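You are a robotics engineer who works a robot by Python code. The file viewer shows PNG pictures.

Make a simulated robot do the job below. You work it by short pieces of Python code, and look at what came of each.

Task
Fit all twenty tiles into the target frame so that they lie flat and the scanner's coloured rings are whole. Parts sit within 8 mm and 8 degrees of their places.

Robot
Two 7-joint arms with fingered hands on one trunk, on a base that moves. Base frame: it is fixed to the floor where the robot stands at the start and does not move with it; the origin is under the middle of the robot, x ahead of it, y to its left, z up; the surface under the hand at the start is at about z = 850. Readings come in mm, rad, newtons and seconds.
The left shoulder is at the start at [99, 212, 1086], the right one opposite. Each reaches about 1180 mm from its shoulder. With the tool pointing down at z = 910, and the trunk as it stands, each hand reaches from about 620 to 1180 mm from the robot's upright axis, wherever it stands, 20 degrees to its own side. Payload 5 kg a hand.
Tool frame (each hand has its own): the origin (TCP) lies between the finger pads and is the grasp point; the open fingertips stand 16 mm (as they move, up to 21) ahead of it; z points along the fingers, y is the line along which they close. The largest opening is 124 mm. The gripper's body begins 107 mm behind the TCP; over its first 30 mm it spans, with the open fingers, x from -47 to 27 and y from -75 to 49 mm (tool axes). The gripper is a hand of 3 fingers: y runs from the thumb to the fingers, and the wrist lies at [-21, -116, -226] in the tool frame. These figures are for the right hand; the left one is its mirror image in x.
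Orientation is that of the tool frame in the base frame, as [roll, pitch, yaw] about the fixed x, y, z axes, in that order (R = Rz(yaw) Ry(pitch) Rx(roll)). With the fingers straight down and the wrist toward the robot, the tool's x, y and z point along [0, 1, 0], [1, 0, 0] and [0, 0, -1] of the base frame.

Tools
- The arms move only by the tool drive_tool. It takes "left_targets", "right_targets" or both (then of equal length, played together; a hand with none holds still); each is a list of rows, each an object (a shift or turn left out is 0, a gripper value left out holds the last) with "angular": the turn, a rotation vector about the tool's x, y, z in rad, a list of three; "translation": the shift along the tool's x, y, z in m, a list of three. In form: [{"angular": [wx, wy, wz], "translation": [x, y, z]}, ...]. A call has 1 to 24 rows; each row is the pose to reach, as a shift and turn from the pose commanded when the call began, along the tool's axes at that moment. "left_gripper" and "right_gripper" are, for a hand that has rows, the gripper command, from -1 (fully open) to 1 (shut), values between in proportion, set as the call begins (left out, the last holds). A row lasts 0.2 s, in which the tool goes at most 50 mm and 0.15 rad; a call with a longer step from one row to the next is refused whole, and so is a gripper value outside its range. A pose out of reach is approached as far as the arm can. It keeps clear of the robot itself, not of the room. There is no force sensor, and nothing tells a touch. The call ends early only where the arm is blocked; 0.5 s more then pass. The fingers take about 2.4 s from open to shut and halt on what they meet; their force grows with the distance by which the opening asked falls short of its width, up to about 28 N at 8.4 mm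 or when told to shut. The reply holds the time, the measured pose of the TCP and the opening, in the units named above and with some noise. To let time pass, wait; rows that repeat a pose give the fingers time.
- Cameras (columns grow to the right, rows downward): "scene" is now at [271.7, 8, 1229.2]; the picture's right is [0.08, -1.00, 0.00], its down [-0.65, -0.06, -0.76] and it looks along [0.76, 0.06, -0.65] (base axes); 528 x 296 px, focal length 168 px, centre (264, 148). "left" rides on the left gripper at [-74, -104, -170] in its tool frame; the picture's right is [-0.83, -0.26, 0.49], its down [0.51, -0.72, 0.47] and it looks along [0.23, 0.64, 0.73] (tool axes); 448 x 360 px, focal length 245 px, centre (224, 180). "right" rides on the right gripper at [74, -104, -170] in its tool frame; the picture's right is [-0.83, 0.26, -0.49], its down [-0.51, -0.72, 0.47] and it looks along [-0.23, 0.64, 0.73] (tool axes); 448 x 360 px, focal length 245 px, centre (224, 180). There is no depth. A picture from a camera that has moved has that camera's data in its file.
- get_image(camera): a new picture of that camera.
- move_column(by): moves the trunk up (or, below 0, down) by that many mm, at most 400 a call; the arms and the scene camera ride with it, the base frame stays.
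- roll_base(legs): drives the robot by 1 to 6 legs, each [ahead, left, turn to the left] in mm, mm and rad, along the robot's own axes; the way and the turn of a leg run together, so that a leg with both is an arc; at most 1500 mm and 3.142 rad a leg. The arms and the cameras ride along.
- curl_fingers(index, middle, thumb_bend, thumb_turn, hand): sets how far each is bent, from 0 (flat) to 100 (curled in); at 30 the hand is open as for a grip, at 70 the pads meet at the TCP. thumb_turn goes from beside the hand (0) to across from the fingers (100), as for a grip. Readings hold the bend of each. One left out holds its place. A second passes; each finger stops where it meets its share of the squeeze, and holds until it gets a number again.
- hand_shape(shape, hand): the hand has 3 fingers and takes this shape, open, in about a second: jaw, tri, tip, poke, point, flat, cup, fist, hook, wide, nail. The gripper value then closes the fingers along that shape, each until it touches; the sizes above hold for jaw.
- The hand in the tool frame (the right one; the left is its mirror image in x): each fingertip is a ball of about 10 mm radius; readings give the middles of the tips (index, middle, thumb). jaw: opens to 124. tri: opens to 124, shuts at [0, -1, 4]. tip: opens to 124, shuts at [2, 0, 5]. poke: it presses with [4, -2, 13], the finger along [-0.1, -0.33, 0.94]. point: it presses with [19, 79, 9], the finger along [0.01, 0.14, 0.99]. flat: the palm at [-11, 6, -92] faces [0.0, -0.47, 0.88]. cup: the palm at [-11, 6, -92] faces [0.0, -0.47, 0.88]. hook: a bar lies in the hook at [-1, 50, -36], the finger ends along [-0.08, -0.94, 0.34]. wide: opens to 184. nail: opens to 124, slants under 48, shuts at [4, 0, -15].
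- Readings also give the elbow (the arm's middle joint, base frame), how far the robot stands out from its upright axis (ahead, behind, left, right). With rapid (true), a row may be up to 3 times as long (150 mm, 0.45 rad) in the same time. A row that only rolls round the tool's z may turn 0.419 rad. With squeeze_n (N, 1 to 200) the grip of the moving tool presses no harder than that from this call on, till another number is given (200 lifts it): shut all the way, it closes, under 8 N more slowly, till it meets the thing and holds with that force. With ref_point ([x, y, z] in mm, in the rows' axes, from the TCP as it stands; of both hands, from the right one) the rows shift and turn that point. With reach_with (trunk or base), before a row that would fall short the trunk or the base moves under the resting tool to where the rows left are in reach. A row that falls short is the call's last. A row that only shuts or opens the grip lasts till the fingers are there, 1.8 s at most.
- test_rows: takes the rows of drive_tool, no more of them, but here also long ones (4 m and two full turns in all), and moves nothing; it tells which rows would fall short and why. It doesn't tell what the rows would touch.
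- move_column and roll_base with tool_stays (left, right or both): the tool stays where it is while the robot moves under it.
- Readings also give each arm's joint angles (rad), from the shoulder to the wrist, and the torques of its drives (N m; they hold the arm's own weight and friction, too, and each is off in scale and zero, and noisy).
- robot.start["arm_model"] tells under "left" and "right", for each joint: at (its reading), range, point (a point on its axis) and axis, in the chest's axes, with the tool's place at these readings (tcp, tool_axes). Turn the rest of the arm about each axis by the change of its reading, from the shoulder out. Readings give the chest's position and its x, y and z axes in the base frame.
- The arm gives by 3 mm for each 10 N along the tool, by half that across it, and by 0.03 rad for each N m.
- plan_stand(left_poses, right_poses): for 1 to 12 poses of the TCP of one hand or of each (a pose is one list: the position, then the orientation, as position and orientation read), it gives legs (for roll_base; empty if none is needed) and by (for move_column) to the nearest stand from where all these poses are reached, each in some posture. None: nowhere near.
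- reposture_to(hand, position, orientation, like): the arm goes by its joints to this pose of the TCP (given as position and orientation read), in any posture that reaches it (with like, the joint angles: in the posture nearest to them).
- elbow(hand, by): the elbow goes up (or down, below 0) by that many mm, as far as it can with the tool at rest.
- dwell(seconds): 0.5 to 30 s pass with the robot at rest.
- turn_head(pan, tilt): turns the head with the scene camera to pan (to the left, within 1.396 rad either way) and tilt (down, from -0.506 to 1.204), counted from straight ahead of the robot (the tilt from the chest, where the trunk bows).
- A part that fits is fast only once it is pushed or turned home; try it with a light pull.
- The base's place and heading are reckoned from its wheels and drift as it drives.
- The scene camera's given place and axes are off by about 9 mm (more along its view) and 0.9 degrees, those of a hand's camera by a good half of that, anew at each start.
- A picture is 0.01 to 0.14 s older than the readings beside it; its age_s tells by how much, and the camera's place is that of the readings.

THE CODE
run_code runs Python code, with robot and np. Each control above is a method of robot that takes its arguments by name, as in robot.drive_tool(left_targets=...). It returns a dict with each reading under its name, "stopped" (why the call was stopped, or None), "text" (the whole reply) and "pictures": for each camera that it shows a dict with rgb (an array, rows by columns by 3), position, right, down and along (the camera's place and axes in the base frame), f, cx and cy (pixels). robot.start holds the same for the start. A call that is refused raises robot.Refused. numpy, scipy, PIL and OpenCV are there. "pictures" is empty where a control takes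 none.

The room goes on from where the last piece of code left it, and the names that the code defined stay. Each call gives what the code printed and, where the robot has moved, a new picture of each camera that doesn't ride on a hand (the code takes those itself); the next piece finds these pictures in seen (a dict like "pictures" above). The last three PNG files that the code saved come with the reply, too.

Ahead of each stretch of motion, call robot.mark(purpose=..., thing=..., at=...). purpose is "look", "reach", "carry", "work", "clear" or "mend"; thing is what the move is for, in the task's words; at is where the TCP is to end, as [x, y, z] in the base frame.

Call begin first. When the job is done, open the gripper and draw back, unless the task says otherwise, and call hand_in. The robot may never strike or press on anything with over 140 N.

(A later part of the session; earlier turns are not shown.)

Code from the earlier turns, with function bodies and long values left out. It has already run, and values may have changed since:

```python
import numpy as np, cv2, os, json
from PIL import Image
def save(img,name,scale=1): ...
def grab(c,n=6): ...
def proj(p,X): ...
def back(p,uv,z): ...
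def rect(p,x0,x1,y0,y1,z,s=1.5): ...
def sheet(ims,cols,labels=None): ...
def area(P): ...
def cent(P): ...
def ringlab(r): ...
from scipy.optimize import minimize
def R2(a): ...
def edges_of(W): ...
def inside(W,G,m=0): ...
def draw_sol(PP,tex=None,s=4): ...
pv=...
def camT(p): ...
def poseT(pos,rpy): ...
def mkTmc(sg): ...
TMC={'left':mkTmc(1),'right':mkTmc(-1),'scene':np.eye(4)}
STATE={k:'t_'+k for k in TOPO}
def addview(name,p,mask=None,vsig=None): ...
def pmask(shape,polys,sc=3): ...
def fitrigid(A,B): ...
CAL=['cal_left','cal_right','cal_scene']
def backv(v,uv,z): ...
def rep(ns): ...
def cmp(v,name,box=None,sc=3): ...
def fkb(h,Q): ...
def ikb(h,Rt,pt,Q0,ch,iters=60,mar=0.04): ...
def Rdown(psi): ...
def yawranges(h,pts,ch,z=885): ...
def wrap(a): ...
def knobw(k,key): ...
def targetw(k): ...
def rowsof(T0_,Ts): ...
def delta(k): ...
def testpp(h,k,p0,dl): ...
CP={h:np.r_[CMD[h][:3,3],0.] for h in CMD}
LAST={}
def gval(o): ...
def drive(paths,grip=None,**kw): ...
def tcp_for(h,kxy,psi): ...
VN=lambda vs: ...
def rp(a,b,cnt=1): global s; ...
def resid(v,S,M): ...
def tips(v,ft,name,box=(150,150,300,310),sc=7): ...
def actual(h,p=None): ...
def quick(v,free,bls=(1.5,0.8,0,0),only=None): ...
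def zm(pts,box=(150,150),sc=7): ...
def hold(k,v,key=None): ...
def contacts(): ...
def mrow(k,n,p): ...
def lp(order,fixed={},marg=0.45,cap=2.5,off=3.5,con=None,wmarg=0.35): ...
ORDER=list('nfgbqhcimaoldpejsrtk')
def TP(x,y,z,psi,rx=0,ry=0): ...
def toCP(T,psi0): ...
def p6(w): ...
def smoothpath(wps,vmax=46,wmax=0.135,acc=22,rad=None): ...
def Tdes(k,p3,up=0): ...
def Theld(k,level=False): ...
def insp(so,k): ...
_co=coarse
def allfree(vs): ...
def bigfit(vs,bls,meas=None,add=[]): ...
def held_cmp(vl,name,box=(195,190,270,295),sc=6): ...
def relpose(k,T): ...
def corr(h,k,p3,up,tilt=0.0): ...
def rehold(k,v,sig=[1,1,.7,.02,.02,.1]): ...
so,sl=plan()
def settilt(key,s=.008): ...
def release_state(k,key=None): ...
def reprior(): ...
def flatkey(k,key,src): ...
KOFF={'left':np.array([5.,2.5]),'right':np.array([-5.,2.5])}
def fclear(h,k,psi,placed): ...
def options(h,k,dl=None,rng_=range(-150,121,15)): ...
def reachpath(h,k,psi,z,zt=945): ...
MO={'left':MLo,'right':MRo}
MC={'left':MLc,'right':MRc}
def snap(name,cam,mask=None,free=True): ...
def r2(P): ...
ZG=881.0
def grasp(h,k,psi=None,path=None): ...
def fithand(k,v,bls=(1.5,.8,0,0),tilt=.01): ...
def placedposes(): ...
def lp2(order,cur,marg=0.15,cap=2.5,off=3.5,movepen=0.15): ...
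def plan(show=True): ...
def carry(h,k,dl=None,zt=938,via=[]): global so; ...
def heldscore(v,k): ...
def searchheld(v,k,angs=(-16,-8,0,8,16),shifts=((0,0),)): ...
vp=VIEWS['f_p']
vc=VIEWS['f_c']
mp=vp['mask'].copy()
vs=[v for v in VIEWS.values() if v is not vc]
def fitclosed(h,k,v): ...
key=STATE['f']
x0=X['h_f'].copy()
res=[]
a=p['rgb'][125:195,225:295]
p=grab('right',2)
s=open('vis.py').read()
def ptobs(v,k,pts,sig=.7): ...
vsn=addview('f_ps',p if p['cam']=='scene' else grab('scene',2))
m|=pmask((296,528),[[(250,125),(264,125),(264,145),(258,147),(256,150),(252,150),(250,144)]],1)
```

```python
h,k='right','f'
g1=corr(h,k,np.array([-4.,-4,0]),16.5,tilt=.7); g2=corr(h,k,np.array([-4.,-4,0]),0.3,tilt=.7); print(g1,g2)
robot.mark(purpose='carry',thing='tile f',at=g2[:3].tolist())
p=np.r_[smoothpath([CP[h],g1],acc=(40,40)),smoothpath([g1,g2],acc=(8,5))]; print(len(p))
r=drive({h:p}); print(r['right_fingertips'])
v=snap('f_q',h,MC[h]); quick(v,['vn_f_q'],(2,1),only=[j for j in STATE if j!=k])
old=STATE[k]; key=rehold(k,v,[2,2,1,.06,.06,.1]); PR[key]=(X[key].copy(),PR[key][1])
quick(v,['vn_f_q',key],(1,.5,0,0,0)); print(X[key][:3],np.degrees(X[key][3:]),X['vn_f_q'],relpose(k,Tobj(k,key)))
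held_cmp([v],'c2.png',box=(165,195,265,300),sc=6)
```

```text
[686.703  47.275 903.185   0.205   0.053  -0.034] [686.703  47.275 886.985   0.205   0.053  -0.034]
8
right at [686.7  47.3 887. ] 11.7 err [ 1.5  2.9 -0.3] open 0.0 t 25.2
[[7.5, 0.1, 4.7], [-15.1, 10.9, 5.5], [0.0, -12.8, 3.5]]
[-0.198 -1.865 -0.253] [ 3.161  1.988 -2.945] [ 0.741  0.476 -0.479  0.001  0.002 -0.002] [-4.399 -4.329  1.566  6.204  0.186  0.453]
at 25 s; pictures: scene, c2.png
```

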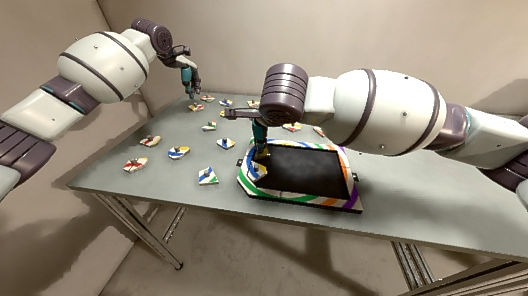

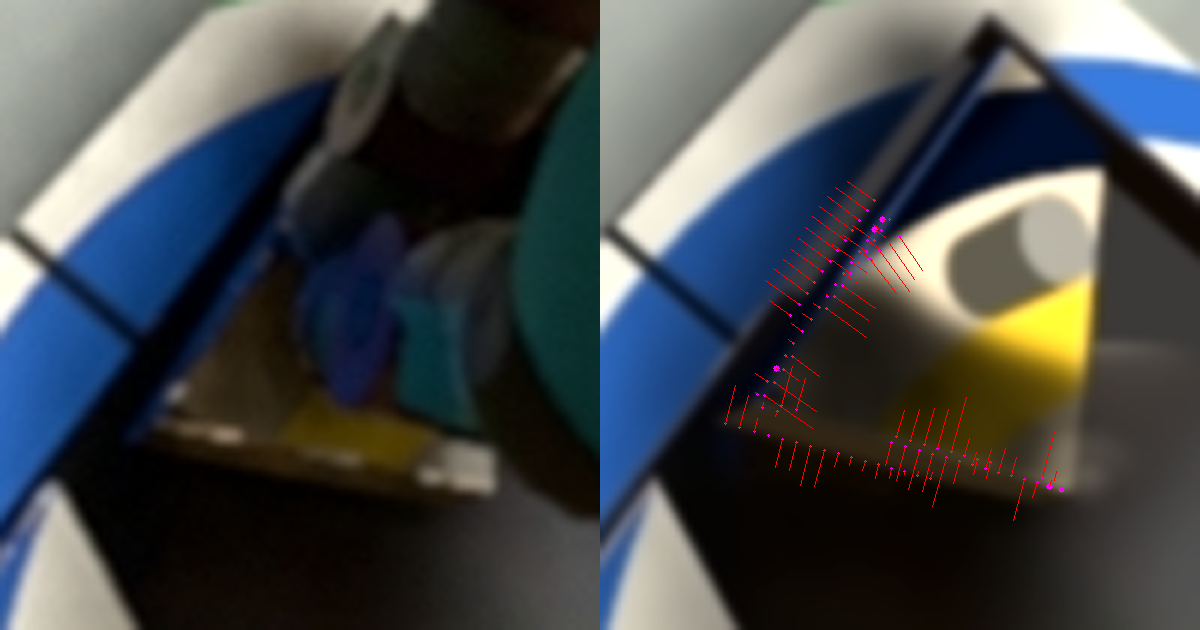

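```python
def release(h,k,zt=930):
    a=CP[h].copy(); a[2]+=1; b=CP[h].copy(); b[2]=zt
    robot.mark(purpose='clear',thing='tile '+k,at=b[:3].tolist())
    p=np.r_[[CP[h],CP[h],a],smoothpath([a,b],acc=(8,22))]
    r=drive({h:p},{h:gval(22)})
    release_state(k); v=snap(k+'_t',h,MO[h]|MC[h]); fitplaced(v); return v
def fitplaced(v,bls=(2,1.2,.6,0,0),show=True):
    n=v['name']; measure(v,1.5); pl=[s_ for j,s_ in STATE.items() if s_[0]=='p' and j in v['obs']]; old={p_:X[p_].copy() for p_ in pl}
    for p_ in pl: PR[p_]=(np.r_[X[p_][:2],0,0,0,X[p_][5]],np.array([1,1,.02,.0005,.0005,.03]))
    quick(v,['vn_'+n]+pl,bls); e,sd=ba([v],['vn_'+n]+pl,1,cov=True)
    if show: print(n,'vn',X['vn_'+n][:3].round(1),'; '.join(f"{p_[2]} {X[p_][0]:.1f} {X[p_][1]:.1f} {np.degrees(X[p_][5]):.1f} (sd{sd[p_][:2].max():.1f})" for p_ in pl))
goal=CP[h].copy(); goal[:2]+=R2(X['pF'][2])@[5.6,5.6]; goal[2]-=.3
robot.mark(purpose='carry',thing='tile f',at=goal[:3].tolist())
r=drive({h:smoothpath([CP[h],goal],acc=(3,2))})
v1=snap('f_r',h,MC[h]); del VIEWS['f_r']
setp(STATE['f'],X[STATE['f']]); 
def release_state(k,p=None):
    p=so[k]['pack'] if p is None else p; key='p_'+k; setp(key,[p[0],p[1],0,0,0,p[2]/30],[3,3,.02,.0005,.0005,.1]); STATE[k]=key; return key
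v=release(h,k)
def bright(a,g=.6): return (np.clip(a/255.,0,1)**g*255).astype(np.uint8)
save(bright(np.concatenate([w[170:330,130:290] for w in (v1['rgb'],v['rgb'],v['syn'])],1)),'v.png',3.4)
```

```text
right at [692.7  52.5 886.7] 11.7 err [-0.4  1.2  0.2] open 0.0 t 26.3
right at [692.7  52.5 930. ] 11.7 err [ 0.9  2.1 -0.8] open 24.6 t 29.2
f_t vn [-0.2 -0.4 -1. ] f 0.0 -1.5 2.6 (sd0.2); n 1.3 -1.6 1.7 (sd0.1)
at 29 s; pictures: scene, v.png
```

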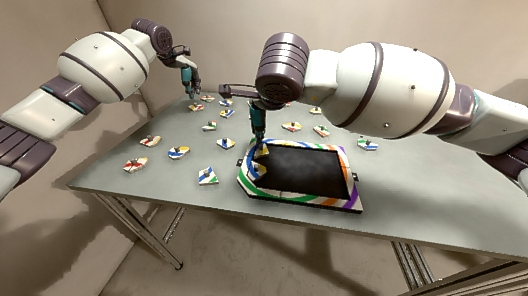

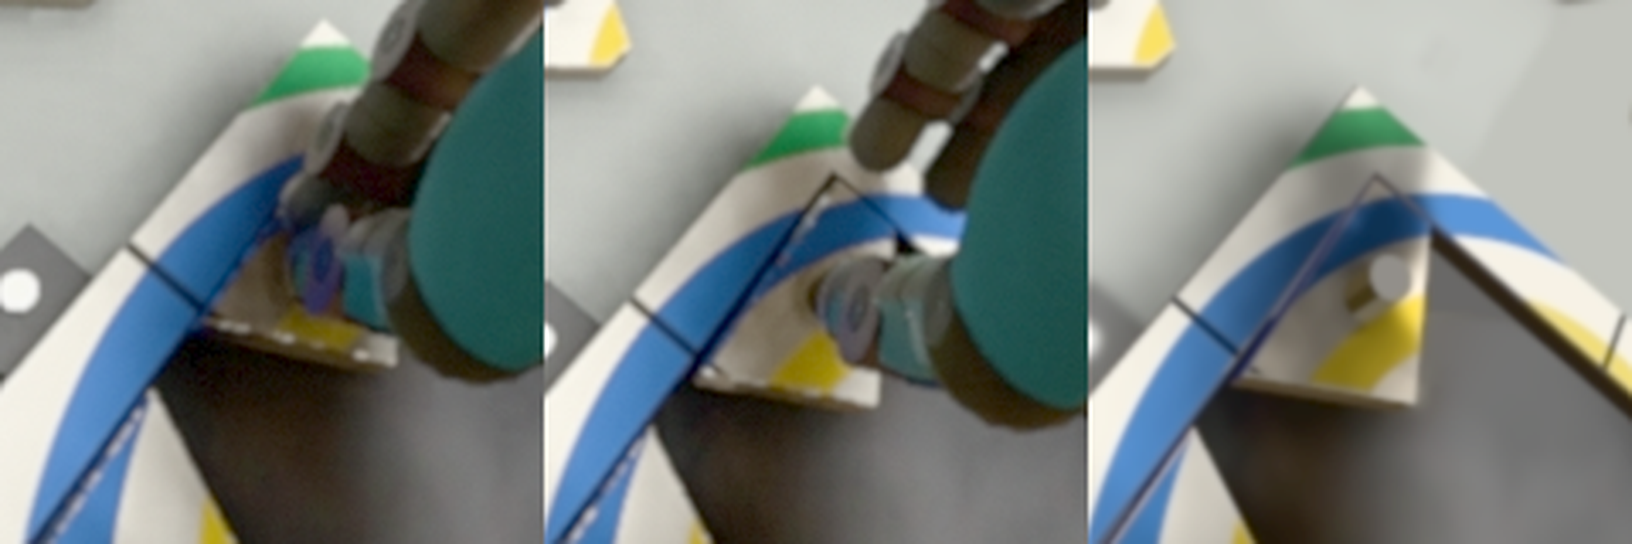

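```python
for n in ['f_ps','f_q','f_c']: VIEWS.pop(n,None)
VIEWS['f_p']['inst'].pop('f',None); VIEWS['f_p']['obs'].pop('f',None)
options('right','m',rng_=range(-15,46,10))
robot.mark(purpose='reach',thing='tile g',at=[CP['left'][0],CP['left'][1],ZG])
r=robot.hand_shape(shape='tip',hand='left'); print(r['left_fingertips'],r['left_bend'],r['left_opening'],r['clock'])
r=robot.hand_shape(shape='tip',hand='right'); print(r['right_fingertips'],r['right_bend'],r['right_opening'],r['clock'])
```

```text
m right turn -156: -15>-171?(41) -5>-161(38) 5>-151(34) 15>-141(29) 25>-131(25)
[[-0.9, 69.6, 3.0], [13.4, -6.7, -52.2], [-0.3, -71.2, 2.3]] [30.0, 91.0, 35.0, 98.0] 116.3 30.1
[[2.2, 70.1, 3.6], [-13.2, -3.5, -54.2], [-0.3, -71.1, 3.0]] [30.0, 91.0, 33.0, 97.0] 117.9 31.1
at 31 s; pictures: scene
```

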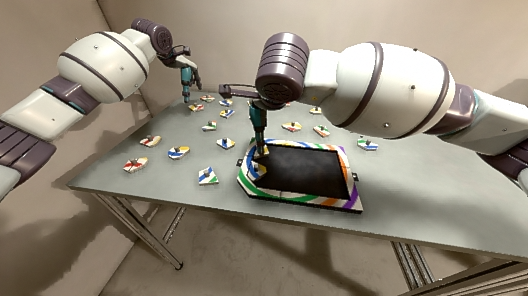

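```python
KOFF={'left':np.array([-1.,-0.5]),'right':np.array([1.,-0.5])}
prr=reachpath('right','m',np.radians(20),935,zt=940)
robot.mark(purpose='reach',thing='tile m',at=prr[-1][:3].tolist())
xy=tcp_for('left',knobw('g','t_g'),0)
r=drive({'right':prr,'left':smoothpath([CP['left'],[*xy,925,0]],acc=(2,2))},{'left':gval(28),'right':gval(28)})
print(r['left_fingertips'],r['right_fingertips'])
vm=snap('m_h','right',MO['right']); vg=snap('g_h2','left',MO['left']); vsn=snap('s2','scene')
tips(vg,r['left_fingertips'],'v.png',sc=5); tips(vm,r['right_fingertips'],'v2.png',sc=5)
a=np.concatenate([np.array(Image.open('v.png')),np.array(Image.open('v2.png'))],1); save(a,'v.png')
save(np.concatenate([vg['rgb'],vm['rgb']],1).astype(np.uint8),'v2.png',1.5)
```

```text
right at [ 767.2 -326.8  935. ] 20.0 err [ 0.9  0.2 -0.8] open 28.2 t 34.4
left at [978.3 384.8 925. ] 0.0 err [0.2 0.2 0.4] open 24.9 t 34.4
[[-1.8, 22.8, 5.7], [12.7, -4.8, -57.0], [0.2, -25.0, 4.1]] [[1.2, 23.7, 4.7], [-13.5, -4.9, -57.4], [0.0, -26.0, 3.5]]
at 34 s; pictures: scene, v.png, v2.png
```

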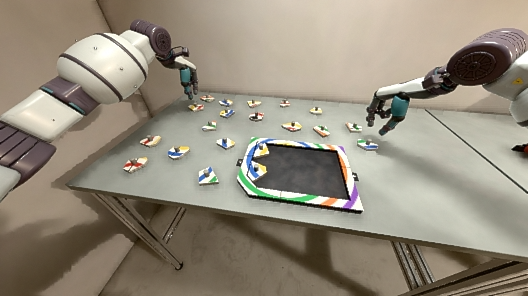

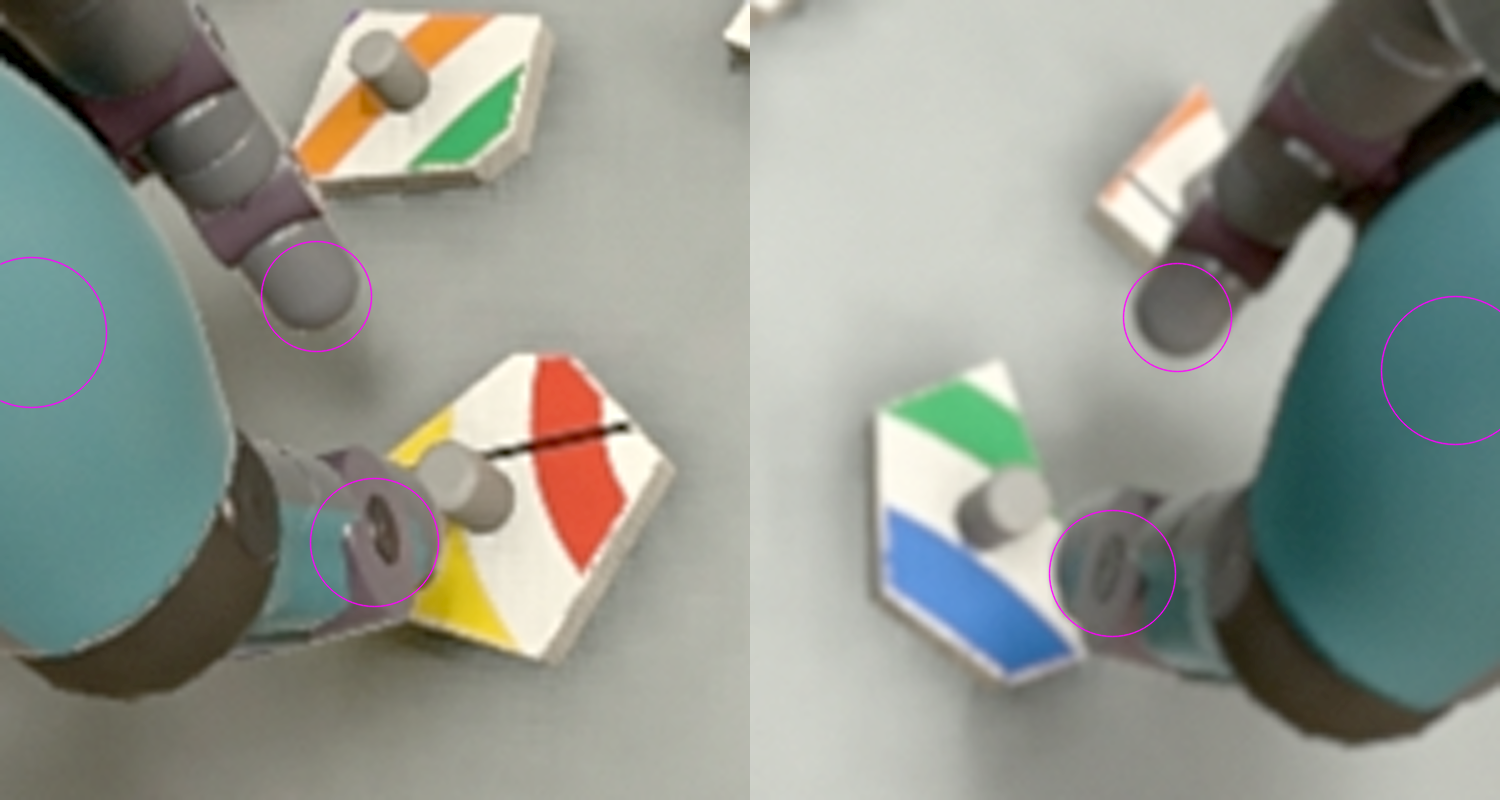

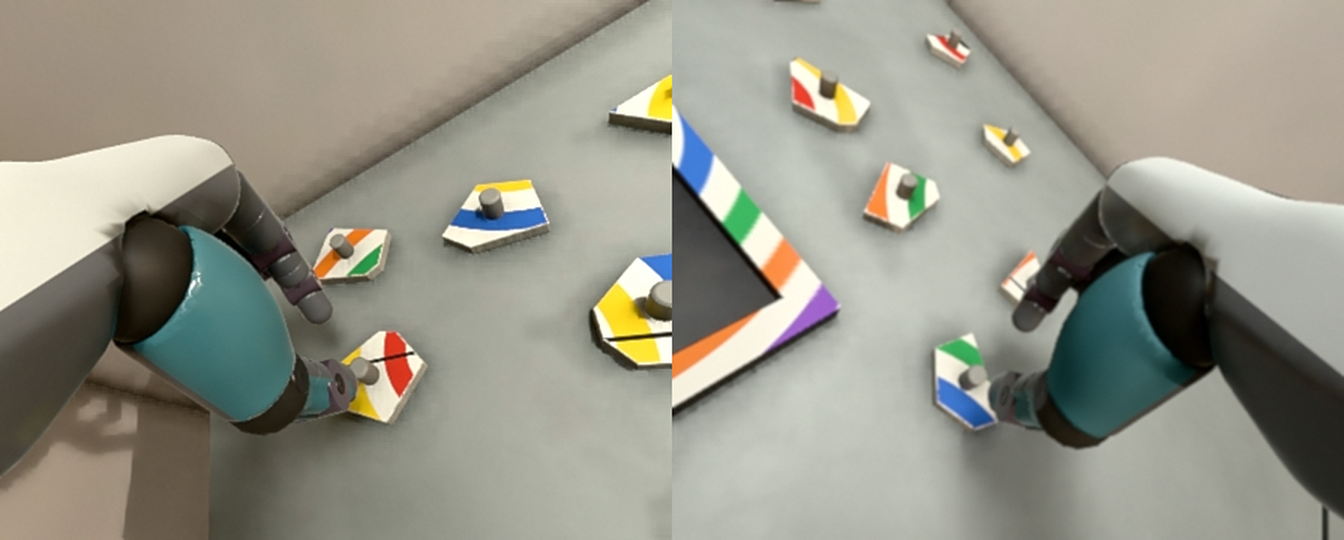

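```python
bodyL=[(0,310),(350,255),(450,285),(490,340),(555,400)]
MO['left']=pmask((360,448),[bodyL+zm([(215,0),(300,130),(370,265),(365,320),(320,345),(270,320),(215,280),(250,425),(370,435),(420,470),(448,540),(435,610),(400,635),(245,665),(200,700),(90,710),(0,670)],sc=5)+[(220,710),(0,970)]])
bodyR=r2([(1792,262),(1690,250),(1560,203),(1505,207),(1470,245),(1440,280)])
MO['right']=pmask((360,448),[bodyR+zm([(540,0),(450,150),(410,240),(372,300),(390,355),(440,368),(520,300),(530,330),(495,480),(370,480),(310,520),(295,580),(335,665),(470,695),(520,745),(620,755),(750,690)],sc=5)+r2([(1615,500),(1760,720),(1792,720)])])
vm['mask']=MO['right']; vg['mask']=MO['left']
vsn['mask']=pmask((296,528),[[(0,0),(205,0),(205,100),(180,105),(140,80),(0,215)],[(420,0),(528,0),(528,160),(420,140),(378,138),(364,128),(364,95)]],1)
setp('tipoff',[0,0,0],.8)
def tipfac(h,t,uv):
    sg=np.array([1 if h=='left' else -1,1,1])
    def fn():
        C=ap(inv(TMC[h]@T6(X['cal_'+h])),np.array(t)+X['tipoff']*sg); return (244.7*(1+X['f_'+h][0])*C[:2]/C[2]+[224,180]-uv)/0.8
    return (fn,['cal_'+h,'tipoff'])
EXTRA=[tipfac('left',(-1.7,23,5),(212.2,206.2)),tipfac('left',(-7.9,21.3,4.7),(217.1,204.0)),tipfac('right',(1.5,23.7,4.7),(236,212)),tipfac('right',(8.1,22,5),(229.2,210))]
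quick(vm,['vn_m_h'],(2,1)); quick(vg,['vn_g_h2'],(1,)); measure(vsn,.5)
def refit(meas,bls=(.5,0),full=False):
    vs=list(VIEWS.values()); e=bigfit(vs,bls,meas=vs if full else meas,add=['tipoff']); print(round(e,3),'calL',X['cal_left'][:3].round(1),'calR',X['cal_right'][:3].round(1),'zt',X['zt'].round(1),'pF',X['pF'].round(3),'gap',X['gap'].round(2),'fh',X['fh'].round(1),'th',X['th'].round(1))
refit([vm,vg,vsn],(0,0),True); print(X['tipoff'],X['p_f'],X['p_n'],X['decF'],X['dec'])
def grasp(h,k,psi=None,path=None,sq=12):
    psi=CP[h][3] if psi is None else psi
    xy=tcp_for(h,knobw(k,STATE[k]),psi)
    robot.mark(purpose='reach',thing='tile '+k,at=[xy[0],xy[1],ZG])
    p=smoothpath([CP[h],[*xy,908,psi],[*xy,ZG,psi]],acc=(20,9),rad=[(20,12)]) if path is None else path
    drive({h:p},{h:gval(28)})
    v=snap(k+'_g',h,MO[h]); v['w']=.5; quick(v,['vn_'+k+'_g'],(1.5,.8,0))
    o=ap(inv(Tmount(v)),knobw(k,STATE[k])); print('knob in tool',o.round(1),'vn',X['vn_'+k+'_g'][:3])
    assert np.abs(o[:2]-KOFF[h]).max()<2.5
    r=drive({h:CP[h][None]},{h:1},squeeze_n=sq); print(r[h+'_fingertips'])
    return snap(k+'_c',h,MC[h])
v=grasp('left','g')
tips(v,LAST['left_fingertips'],'v.png',sc=7)
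```

```text
0.235 calL [1.8 3.6 3.7] calR [-1.3 -2.9  0.5] zt [851.6] pF [650.1   -31.428  -0.069] gap [0.34 0.64] fh [15.8  5.9] th [11.]
[-0.203  0.238 -0.11 ] [ 0.331 -1.985  0.     0.    -0.     0.04 ] [ 1.2   -1.544  0.002 -0.    -0.     0.03 ] [1.017 2.042] [0.585 1.219]
left at [976.3 384.6 881. ] 0.0 err [-0.2  1.1  0.5] open 24.9 t 35.5
knob in tool [-1.2 -1.2 19. ] vn [-0.824  0.559 -0.738]
left at [976.3 384.6 881. ] 0.0 err [-0.1  1.1  0.2] open 6.8 t 37.0
[[-2.4, 11.9, 4.9], [14.0, -4.5, -65.3], [0.8, -15.9, 4.0]]
at 37 s; pictures: scene, v.png
```

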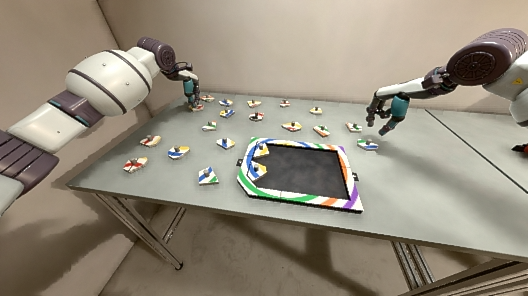

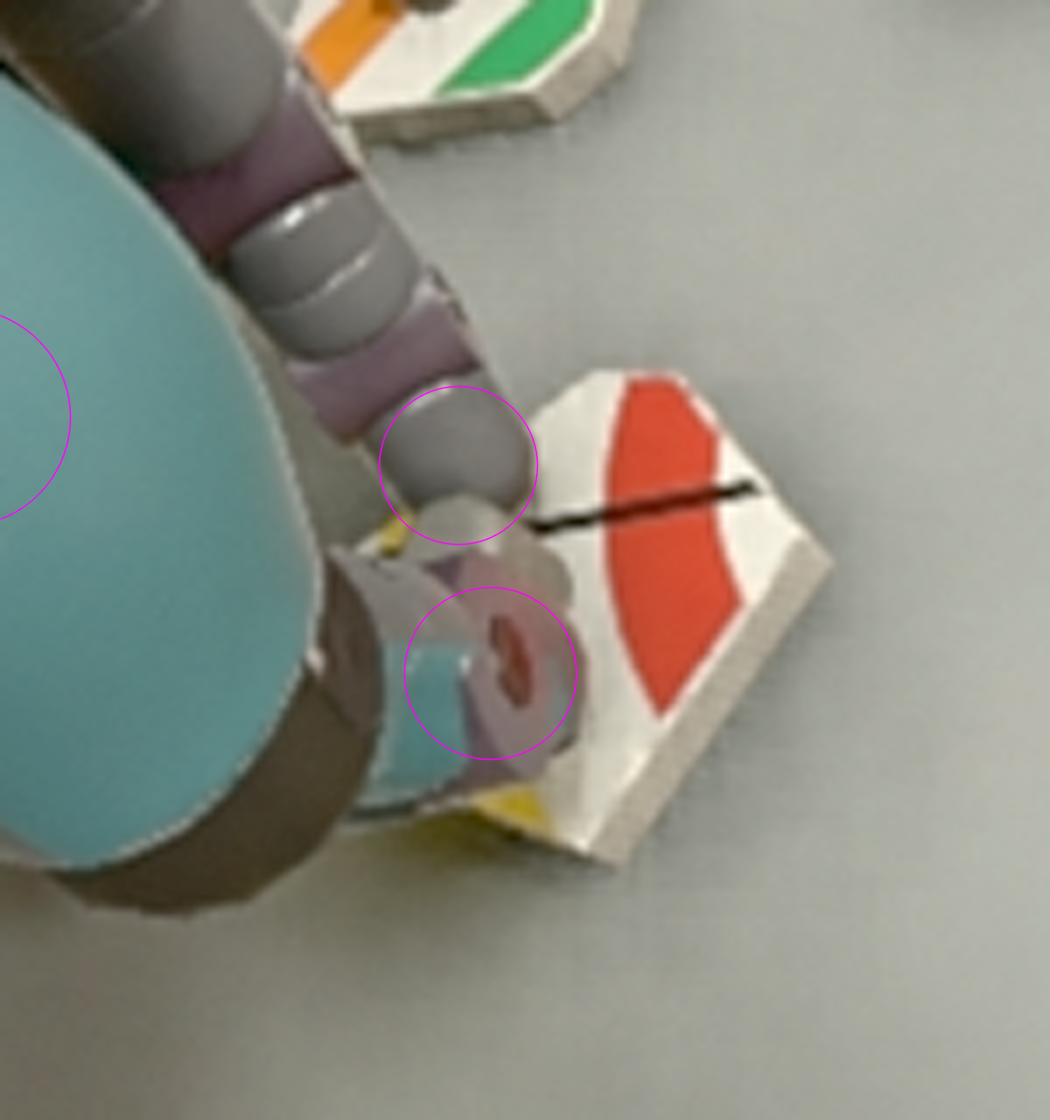

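```python
MC['left']=pmask((360,448),[bodyL+zm([(260,0),(320,90),(440,260),(485,350),(535,430),(535,520),(575,570),(592,680),(575,750),(540,780),(430,810),(340,835),(270,905),(170,925),(0,880)])+[(220,710),(0,970)]])
setp('decF',[0.6,1.1],0.005); X['fh'][0]=16.8; X['fr']+=np.array([.4,-.4,.4,-.4,0,0]); X['gap'][1]+=.4
for n in pv:
    if n[0]=='B': X[n]+=0.4 if n!='B11' else 0
vc=VIEWS.pop('g_c'); refit([],(0,0,0),True); VIEWS['g_c']=vc; rep(['fr','rim','dec'])
def lp2_(): pass
def plan(show=True,off=5.0):
    cur=placedposes(); f_,so,sl=lp2(ORDER,cur,off=off); k=[j for j in ORDER if j not in cur][0]
    if show: print('plan',k,so[k]['pack'].round(2),so[k]['ins'].round(2),'|',' '.join(f"{j}{so[j]['cl']:.1f}" for j in ORDER if j not in cur))
    return so
fitclosed('left','g',vc)
v=carry('left','g'); print(LAST['left_fingertips'])
held_cmp([vc,v],'c2.png',box=(205,190,280,285),sc=5)
```

```text
0.245 calL [1.7 3.6 3.3] calR [-1.4 -2.9  0.1] zt [851.7] pF [649.756 -31.384  -0.069] gap [0.35 0.95] fh [17.   5.7] th [11.1]
fr [  75.505 -115.805  100.987 -170.796   35.47    35.16 ]
rim [24.448 27.896]
dec [0.581 1.244]
search [(389, np.float64(-3.5)), (386, np.float64(-3.3)), (365, np.float64(-3.9)), (338, np.float64(-4.0)), (170, np.float64(-1.0))]
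held [-0.25  0.34 -0.01] [ 0.   0.  -3.5] sd [0.17 0.1 ] 0.37 knob [ 0.9 -1.8 18.4]
plan g [-0.65 -0.36  0.88] [ 1.25 -5.  ] | g1.6 b2.5 q2.5 h1.8 c1.6 i2.5 m2.5 a1.6 o2.5 l2.5 d2.4 p2.5 e1.6 j2.5 s1.7 r2.0 t2.5 k1.9
left at [647.2  27.2 903.5] 17.0 err [-0.5 -2.3 -1.1] open 5.6 t 40.9
g_p held [-0.02 -0.61 -0.57] [0.4 0.9 1.2] sd [0.15 0.12] 0.23 vn [-1.  -0.5 -0.5] | rel [-0.78 -7.19 14.81  0.56  1.32  6.42]
[[-2.7, 12.2, 5.9], [13.2, -3.7, -71.7], [-1.0, -15.5, 3.0]]
at 41 s; pictures: scene, c2.png
```

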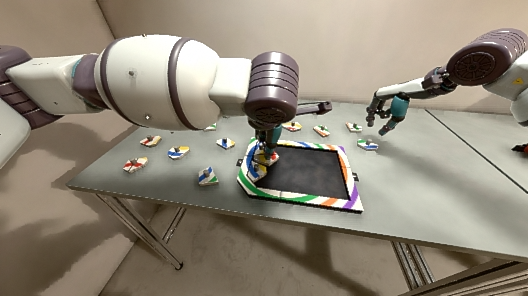

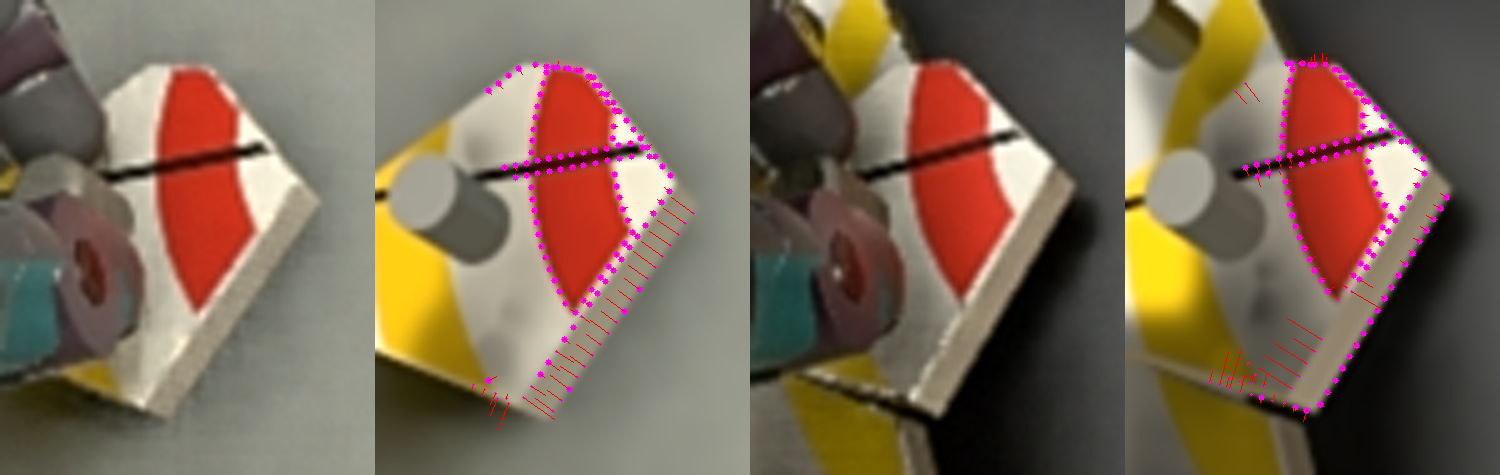

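```python
PG={}
def ppoly(k,p3): return (poly(k)-ORG[k])@R2(p3[2]/30).T+ORG[k]+p3[:2]
def segd(P,Q):
    a=Q; e=np.roll(Q,-1,0)-Q; t=np.clip((((P[:,None]-a)*e).sum(2))/(e*e).sum(1),0,1); return np.linalg.norm(P[:,None]-a-t[...,None]*e,axis=2).min()
def pdist(P,Q):
    n,d=edges_of(P); s1=(Q@n.T-d).min(0).max(); n,d=edges_of(Q); s2=(P@n.T-d).min(0).max(); s_=max(s1,s2)
    return s_ if s_<=0 else min(segd(P,Q),segd(Q,P))
def clear(k,p3,cur=None):
    cur=placedposes() if cur is None else cur; P=ppoly(k,p3); n,d=edges_of(finner()); out={'F':-(P@n.T-d).max()}
    for j,q in cur.items():
        if j!=k and np.linalg.norm(ORG[j]-ORG[k])<100: out[j]=pdist(P,ppoly(j,q))
    return {j:round(float(x),2) for j,x in out.items() if x<8}
def bestins(k,pack,cap=3.0,offmax=8,pen=.06):
    cur={j:ppoly(j,q) for j,q in placedposes().items() if j!=k and np.linalg.norm(ORG[j]-ORG[k])<100}; P0=poly(k)-ORG[k]; n,d=edges_of(finner())
    def fn(p):
        P=P0@R2(p[2]/30).T+ORG[k]+p[:2]; c=np.array([-(P@n.T-d).max()]+[pdist(P,Q) for Q in cur.values()]+[cap]); o=np.linalg.norm(p[:2]-pack[:2])
        return np.log(np.exp(-4*c).sum())/4+pen*o+3*max(o-offmax,0)+.15*abs(p[2]-pack[2])
    return min([minimize(fn,x0,method='Nelder-Mead',options=dict(xatol=.02,fatol=.002,initial_simplex=np.r_[[x0],x0+np.diag([1.5,1.5,.5])])) for x0 in (pack.copy(),insp(so,k))],key=lambda o:o.fun).x
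def cur3(k): p=relpose(k,Tobj(k,STATE[k])); return np.array([p[0],p[1],np.radians(p[5])*30])
def lower(h,k,pi,up=1.0,mid=14.0):
    g1=corr(h,k,pi,mid); g2=corr(h,k,pi,up)
    robot.mark(purpose='carry',thing='tile '+k,at=g2[:3].tolist())
    p1=smoothpath([CP[h],g1],acc=(40,40)); p=np.r_[p1,smoothpath([g1,g2],acc=(6,5))]
    drive({h:p}); v=snap(k+'_q',h,MC[h]); fithand(k,v); print('clear',clear(k,cur3(k))); return v
h,k='left','g'
pi=bestins(k,so[k]['pack']); print(pi,clear(k,pi))
v2=lower(h,k,pi); print(LAST['left_fingertips'])
held_cmp([v2],'c2.png',box=(195,175,290,300),sc=5)
```

```text
[ 0.782 -8.228  0.717] {'f': 2.93, 'n': 2.93}
left at [648.9  25.7 889.6] 12.0 err [-0.8 -1.1 -0.3] open 5.6 t 42.1
g_q held [-0.03 -0.36 -0.55] [ 0.3  1.  -0.3] sd [0.14 0.13] 0.23 vn [ 0.8 -1.1  0.1] | rel [ 0.96 -7.86  1.12  0.59  1.43  0.02]
clear {'f': 2.42, 'n': 2.7}
[[-2.7, 12.2, 5.9], [13.2, -3.7, -71.7], [-1.0, -15.5, 3.0]]
at 42 s; pictures: scene, c2.png
```

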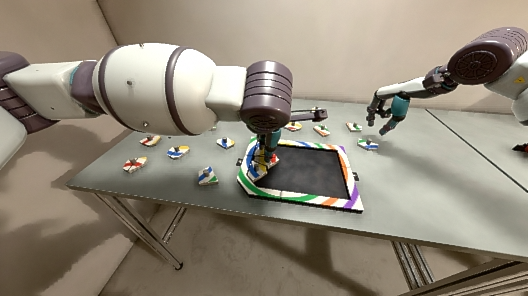

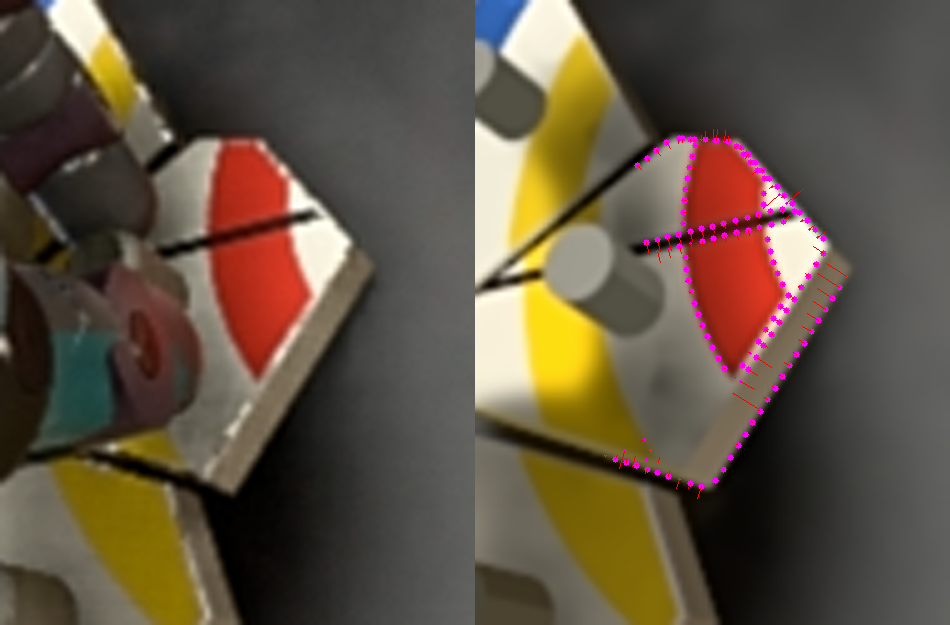

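```python
def slide(h,k,p3,up=0.6):
    g=corr(h,k,np.array(p3,float),up); robot.mark(purpose='carry',thing='tile '+k,at=g[:3].tolist())
    drive({h:smoothpath([CP[h],g],acc=(3,2))}); v=snap(k+'_r',h,MC[h]); fithand(k,v); return v
def release(h,k,zt=930,o=22):
    a=CP[h].copy(); a[2]+=1; b=CP[h].copy(); b[2]=zt; p3=cur3(k)
    robot.mark(purpose='clear',thing='tile '+k,at=b[:3].tolist())
    p=np.r_[[CP[h],CP[h],a],smoothpath([a,b],acc=(8,22))]
    r=drive({h:p},{h:gval(o)})
    release_state(k,p3); v=snap(k+'_t',h,MO[h]|MC[h]); fitplaced(v); return v
v1=slide(h,k,[-0.2,0.8,0.2]); v2=release(h,k)
save(bright(np.concatenate([w[160:340,170:330] for w in (v1['rgb'],v2['rgb'],v2['syn'])],1),.75),'v.png',3.2)
```

```text
left at [648.5  34.4 889.1] 12.3 err [-0.8 -0.9  0.2] open 5.6 t 43.1
g_r held [ 0.05 -0.34 -0.53] [ 0.5  0.7 -0.4] sd [0.15 0.13] 0.23 vn [-1.  -1.3 -0.1] | rel [ 0.8   0.19  0.6   0.74  1.09 -0.03]
left at [648.5  34.4 930. ] 12.3 err [ 2.1 -2.1 -0.6] open 24.1 t 45.7
g_t vn [ 0.1 -0.7 -0.3] f 0.9 -2.7 0.9 (sd0.1); n -0.0 -0.5 0.8 (sd0.1); g 0.2 0.2 1.0 (sd0.1)
at 46 s; pictures: scene, v.png
```

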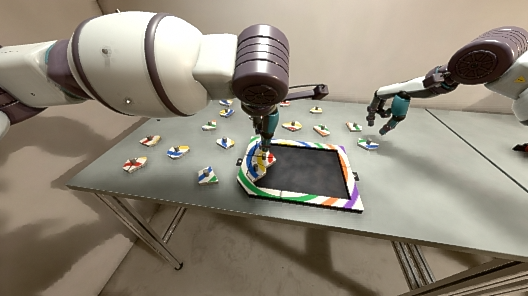

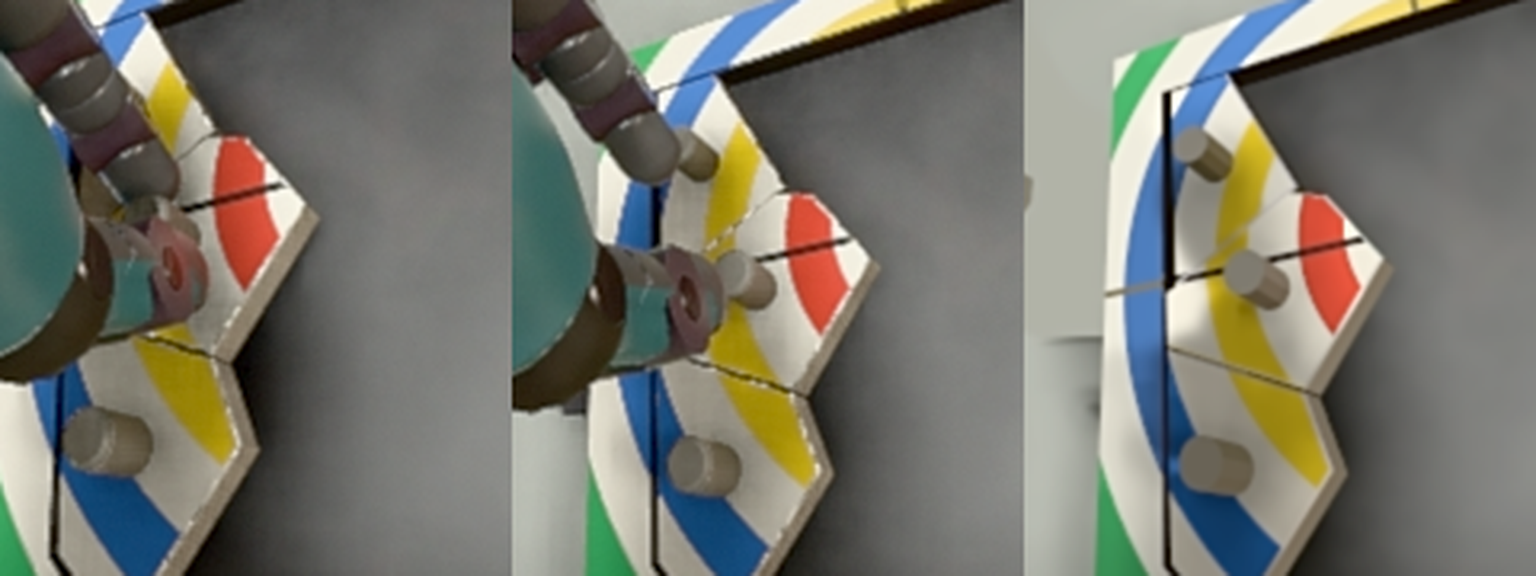

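```python
def fclear(h,k,psi,placed):
    sg=1 if h=='left' else -1; c=targetw(k)[:2]; R=Rdown(psi)[:2,:2]; best=99
    for (x,y,r_) in [(-2,24,10),(-2,12,10),(0,-26,12),(0,-15,12)]:
        q=c+R@(np.array([sg*x,y])-KOFF[h])
        for j in placed: best=min(best,np.linalg.norm(q-targetw(j)[:2])-r_-7)
    return best
def options(h,k,dl=None,rng_=range(-150,121,15)):
    placed=ORDER[:ORDER.index(k)]; dl=delta(k) if dl is None else dl; a=knobw(k,STATE[k]); b=targetw(k); out=[]
    for p0 in rng_:
        q=np.radians(p0); c=CP[h]; ok=[]
        for ex in np.radians([-8,8]):
            d=dl+ex; Ts=[TP(*((c[:2]+a[:2])/2),945,(c[3]+q)/2),TP(a[0],a[1],930,q),TP(a[0],a[1],880,q),TP(a[0],a[1],935,q),TP(*((a+b)/2)[:2],940,q+d/2),TP(b[0],b[1],935,q+d),TP(b[0],b[1],884,q+d)]
            ok.append(robot.test_rows(**{h+'_targets':rowsof(TP(*c),Ts)})['text'].startswith('every'))
        if any(ok): out.append(f"{p0}>{np.degrees(q+dl):.0f}{'' if all(ok) else '?'}({min(fclear(h,k,q+dl+e,placed) for e in (-.07,.07)):.0f})")
    print(k,h,f'turn {np.degrees(dl):.0f}:',' '.join(out))
def fitclosed(h,k,v):
    n=v['name']; v['mask']=MC[h]; v['w']=.3; X['vn_'+n][:]=X['vn_'+k+'_g']
    vg_=VIEWS[k+'_g']; v['Tm']=vg_['Tm'].copy(); PR['vn_'+n]=(X['vn_'+k+'_g'].copy(),np.array([.3,.3,.2,.0007,.0007,.0007]))
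    if len(scene(v))>1: quick(v,['vn_'+n],(.8,0),only=[j for j in STATE if j!=k])
    hold(k,v); key=STATE[k]; PR[key][1][:5]=[2,2,.1,.004,.004]
    searchheld(v,k,(-7,0,7)); quick(v,[key],(.4,0,0),only=[k]); e,sd=ba([v],[key],1,cov=True); o=ap(Theld(k),np.r_[knob(k),0])
    print('held',X[key][:3].round(2),np.degrees(X[key][3:]).round(1),'sd',sd[key][:2].round(2),np.degrees(sd[key][5]).round(2),'knob',o.round(1))
    assert np.abs(o[:2]-KOFF[h]).max()<3.5 and sd[key][5]<.025
def tidy(k):
    """after a tile is laid: keep the useful pictures only, freeze old states"""
    for sfx in ('_c','_q','_r'): VIEWS.pop(k+sfx,None)
    v=VIEWS.get(k+'_p')
    if v and k in v['inst']: v['obs'].pop(k,None); v['frozen']=True
def freeze(v):
    """placed tiles may be pushed later, so each kept picture gets its own copy of their poses"""
    for j,s_ in list(v['inst'].items()):
        if s_=='p_'+j:
            key=s_+'_'+v['name']; setp(key,X[s_].copy(),[1,1,.02,.0005,.0005,.03],np.r_[X[s_][:2],0,0,0,X[s_][5]]); v['inst'][j]=key
# earlier pictures show n and f before they were pushed
sv={n:X[n].copy() for n in ('p_n','p_f')}
X['p_n'][:]=[1.2,-1.54,0,0,0,.03]; X['p_f'][:]=[.33,-1.98,0,0,0,.04]
for n,v in VIEWS.items():
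    if n not in('g_t',): freeze(v)
for n in sv: X[n][:]=sv[n]
freeze(VIEWS['g_t']); tidy('g')
_snap=snap
refit([VIEWS['g_t'],VIEWS['g_p']],(0,0))
print([X[s_].round(2) for s_ in VIEWS['g_t']['inst'].values() if s_[0]=='p'])
options('left','b',rng_=range(-45,46,15)); options('left','q',rng_=range(15,106,15)); options('left','h',rng_=range(0,76,15))
```

```text
0.248 calL [1.2 3.4 1.9] calR [-1.  -3.4 -1.3] zt [853.4] pF [649.213 -31.109  -0.069] gap [0.35 0.95] fh [16.8  5.5] th [11.]
[array([ 0.98, -2.59,  0.  , -0.  ,  0.  ,  0.02]), array([ 0.01, -0.35,  0.  ,  0.  ,  0.  ,  0.01]), array([ 0.2 ,  0.21, -0.  ,  0.  , -0.  ,  0.02])]
b left turn 12: -45>-33(31) -30>-18(25) -15>-3(19) 0>12(13) 15>27(9) 30>42(8) 45>57(8)
q left turn -117: 15>-102(11) 30>-87(12) 45>-72(12) 60>-57(13) 75>-42(10) 90>-27(8) 105>-12(9)
h left turn -72: 0>-72(14) 15>-57(18) 30>-42(24) 45>-27(30) 60>-12(31) 75>3(26)
at 46 s; pictures: scene
```

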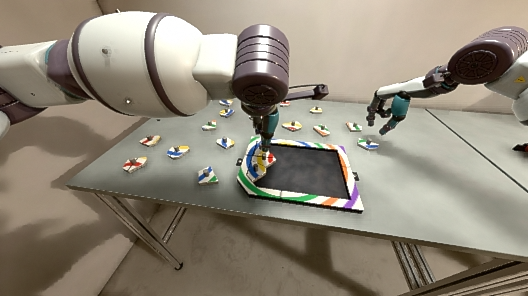

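```python
PR['zt']=(np.array([852.]),np.array([.3])); refit([],(0,))
def grasp(h,k,psi=None,direct=True,sq=12,zt=935,other=None):
    psi=CP[h][3] if psi is None else np.radians(psi)
    xy=tcp_for(h,knobw(k,STATE[k]),psi); c=CP[h]
    robot.mark(purpose='reach',thing='tile '+k,at=[xy[0],xy[1],ZG])
    if np.linalg.norm(c[:2]-xy)>15: p=smoothpath([c,np.r_[xy,max(zt,c[2]),psi],np.r_[xy,ZG,psi]],acc=(22,8),rad=[(45,25)])
    else: p=smoothpath([c,[*xy,908,psi],[*xy,ZG,psi]],acc=(20,9),rad=[(20,12)])
    drive({h:p,**(other or {})},{h:gval(28)})
    for t in range(2):
        v=snap(k+'_g',h,MO[h]); v['w']=.5; quick(v,['vn_'+k+'_g'],(2,1.2,.6,0))
        o=ap(inv(Tmount(v)),knobw(k,STATE[k])); print('knob in tool',o.round(1),'vn',X['vn_'+k+'_g'][:3].round(1))
        d=o[:2]-KOFF[h]; assert np.abs(d).max()<4.5
        if abs(d[0])<1.6 and abs(d[1])<2.5 or t==1: break
        g=CP[h].copy(); g[:2]+=Rdown(psi)[:2,:2]@d; drive({h:g[None]})
    r=drive({h:CP[h][None]},{h:1},squeeze_n=sq); print(r[h+'_fingertips'])
    v=snap(k+'_c',h,MC[h]); fitclosed(h,k,v); return v
def carry(h,k,dl=None,zt=936,via=[],cap=3.0,offmax=8,pack=None):
    global so,PI
    so=plan(); dl=delta(k) if dl is None else dl
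    if pack is not None: so[k]['pack']=np.array(pack,float)
    PI=bestins(k,so[k]['pack'],cap,offmax); print('entry',PI.round(1),clear(k,PI))
    goal=toCP(Tdes(k,PI,17)@inv(Theld(k,True)),CP[h][3]+dl); goal[4:]=0
    a=CP[h].copy(); a[2]=zt; b=goal.copy(); b[2]=zt; p=smoothpath([CP[h],a]+via+[b,goal],acc=(14,7),rad=[(28,45)]+[(80,80)]*len(via)+[(30,10)])
    t=robot.test_rows(**{h+'_targets':rowsof(TP(*CP[h]),[TP(*q) for q in p[np.unique(np.linspace(0,len(p)-1,20).round().astype(int))]])})['text']; assert t.startswith('every'),t
    robot.mark(purpose='carry',thing='tile '+k,at=goal[:3].tolist())
    drive({h:p}); v=snap(k+'_p',h,MC[h]); fithand(k,v,(2,1.4,.8,0,0)); return v
BOX={'left':(200,180,285,295),'right':(163,190,248,305)}
h,k='left','b'
vc=grasp(h,k,0); v=carry(h,k); print(LAST[h+'_fingertips'])
held_cmp([vc,v],'c2.png',box=BOX[h],sc=4)
```

```text
0.243 calL [1.5 3.7 2.9] calR [-1.4 -3.1 -0.4] zt [852.3] pF [649.444 -31.071  -0.069] gap [0.34 0.96] fh [16.8  5.5] th [11.]
left at [1041.1  257.3  881. ] 0.0 err [-0.7 -0.1 -0.5] open 28.1 t 49.2
knob in tool [-0.5 -0.5 17.6] vn [ 0.3  0.6 -0.2]
left at [1041.1  257.3  881. ] 0.0 err [-0.3 -0.1 -0.2] open 9.6 t 50.5
[[-3.1, 12.0, 5.1], [12.5, -4.5, -58.9], [-0.4, -17.4, 3.2]]
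search [(279, np.float64(-3.2)), (264, np.float64(-3.4)), (259, np.float64(-3.0))]
held [-2.33 -0.14 -0.  ] [ 0.  -0.  -2.9] sd [0.18 0.14] 0.48 knob [-0.1 -2.8 17.4]
plan b [-0.61  0.54 -0.  ] [ 1.88 -5.  ] | b2.2 q2.5 h2.3 c1.9 i2.5 m2.5 a1.9 o2.5 l2.5 d2.5 p2.5 e1.9 j2.5 s1.9 r2.5 t2.5 k2.2
entry [ 2.4 -6.9  0. ] {'F': 3.33, 'n': 3.36}
left at [565.   12.3 903.1] 15.2 err [ 0.5 -0.8 -1. ] open 8.6 t 54.5
b_p held [-2.28 -0.07 -0.01] [-0.2  0.2 -5.1] sd [0.15 0.13] 0.22 vn [ 1.3 -0.8  1.6] | rel [ 2.32 -6.66 15.66  0.19  0.27 -2.3 ]
[[-3.1, 12.0, 5.1], [12.6, -2.9, -70.8], [-0.4, -17.4, 3.2]]
at 55 s; pictures: scene, c2.png
```

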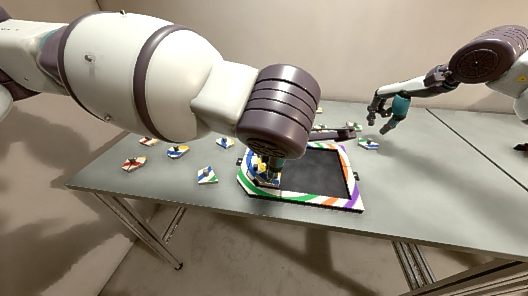

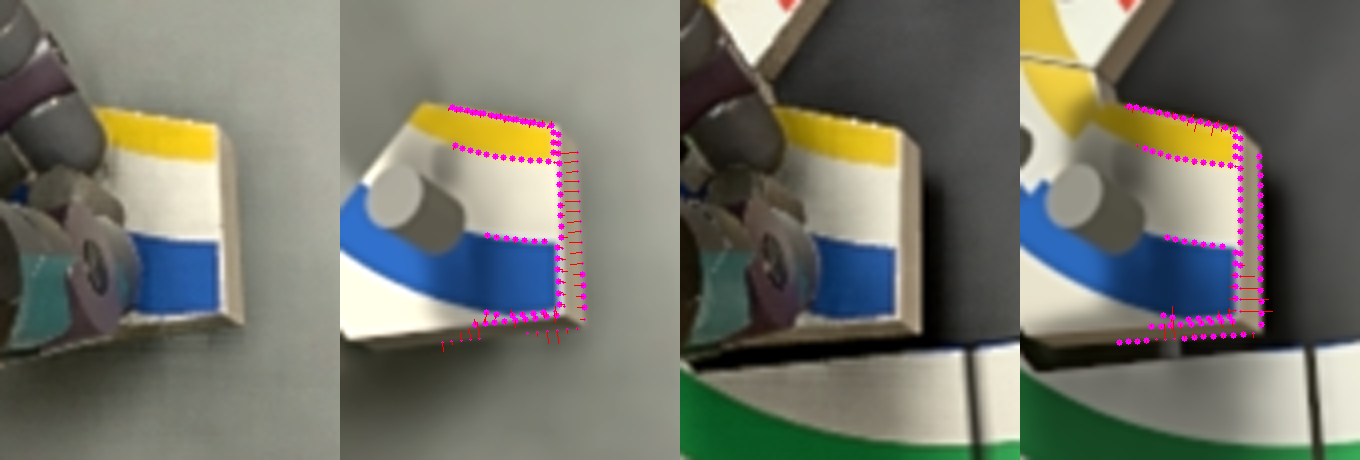

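```python
KOFF={'left':np.array([-1.,-2.]),'right':np.array([1.,-2.])}
def seat(h,k,over=0.6,pack=None,o=22):
    vq=lower(h,k,PI); p=relpose(k,Tobj(k,STATE[k])); assert p[2]<3 and np.abs(p[3:5]).max()<3,p
    pk=np.array(so[k]['pack'] if pack is None else pack,float); d=pk[:2]-p[:2]; vr=vq
    if np.linalg.norm(d)>0.7: pk[:2]+=d/np.linalg.norm(d)*over; vr=slide(h,k,pk)
    vt=release(h,k,o=o); freeze(vt); freeze_p(k); tidy(k)
    x0=170 if h=='left' else 118
    save(bright(np.concatenate([w[150:340,x0:x0+160] for w in (vq['rgb'],vr['rgb'],vt['rgb'],vt['syn'])],1),.75),'v.png',2.4)
def freeze_p(k): pass
_carry=carry
def carry(*a,**kw):
    v=_carry(*a,**kw); freeze(v); return v
freeze(VIEWS['b_p'])
seat(h,k)
```

```text
left at [565.1  12.3 888.4] 17.5 err [ 1.8 -0.3  0.5] open 8.6 t 55.6
b_q held [-2.23 -0.02  0.04] [ 0.2  0.4 -5.2] sd [0.17 0.14] 0.21 vn [-0.8  1.  -0.2] | rel [ 2.83 -6.59  2.02  0.3   0.49  0.04]
clear {'F': 3.77, 'n': 2.85}
left at [562.   20.1 887. ] 17.5 err [ 0.9 -1.4  1. ] open 8.5 t 56.7
b_r held [-1.56 -0.31  0.24] [-0.  -0.4 -5.5] sd [0.18 0.15] 0.22 vn [ 0.4 -0.7 -0.3] | rel [ 0.1   0.4   1.02  0.06 -0.36 -0.26]
left at [562.   20.1 930. ] 17.5 err [-0.6 -1.6 -0.2] open 23.4 t 59.4
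b_t vn [0.4 0.1 0. ] f 1.2 -2.3 1.2 (sd0.2); b -0.6 -0.0 0.2 (sd0.1); n -0.3 -0.4 1.8 (sd0.2); g 0.3 0.3 1.2 (sd0.1)
at 59 s; pictures: scene, v.png
```

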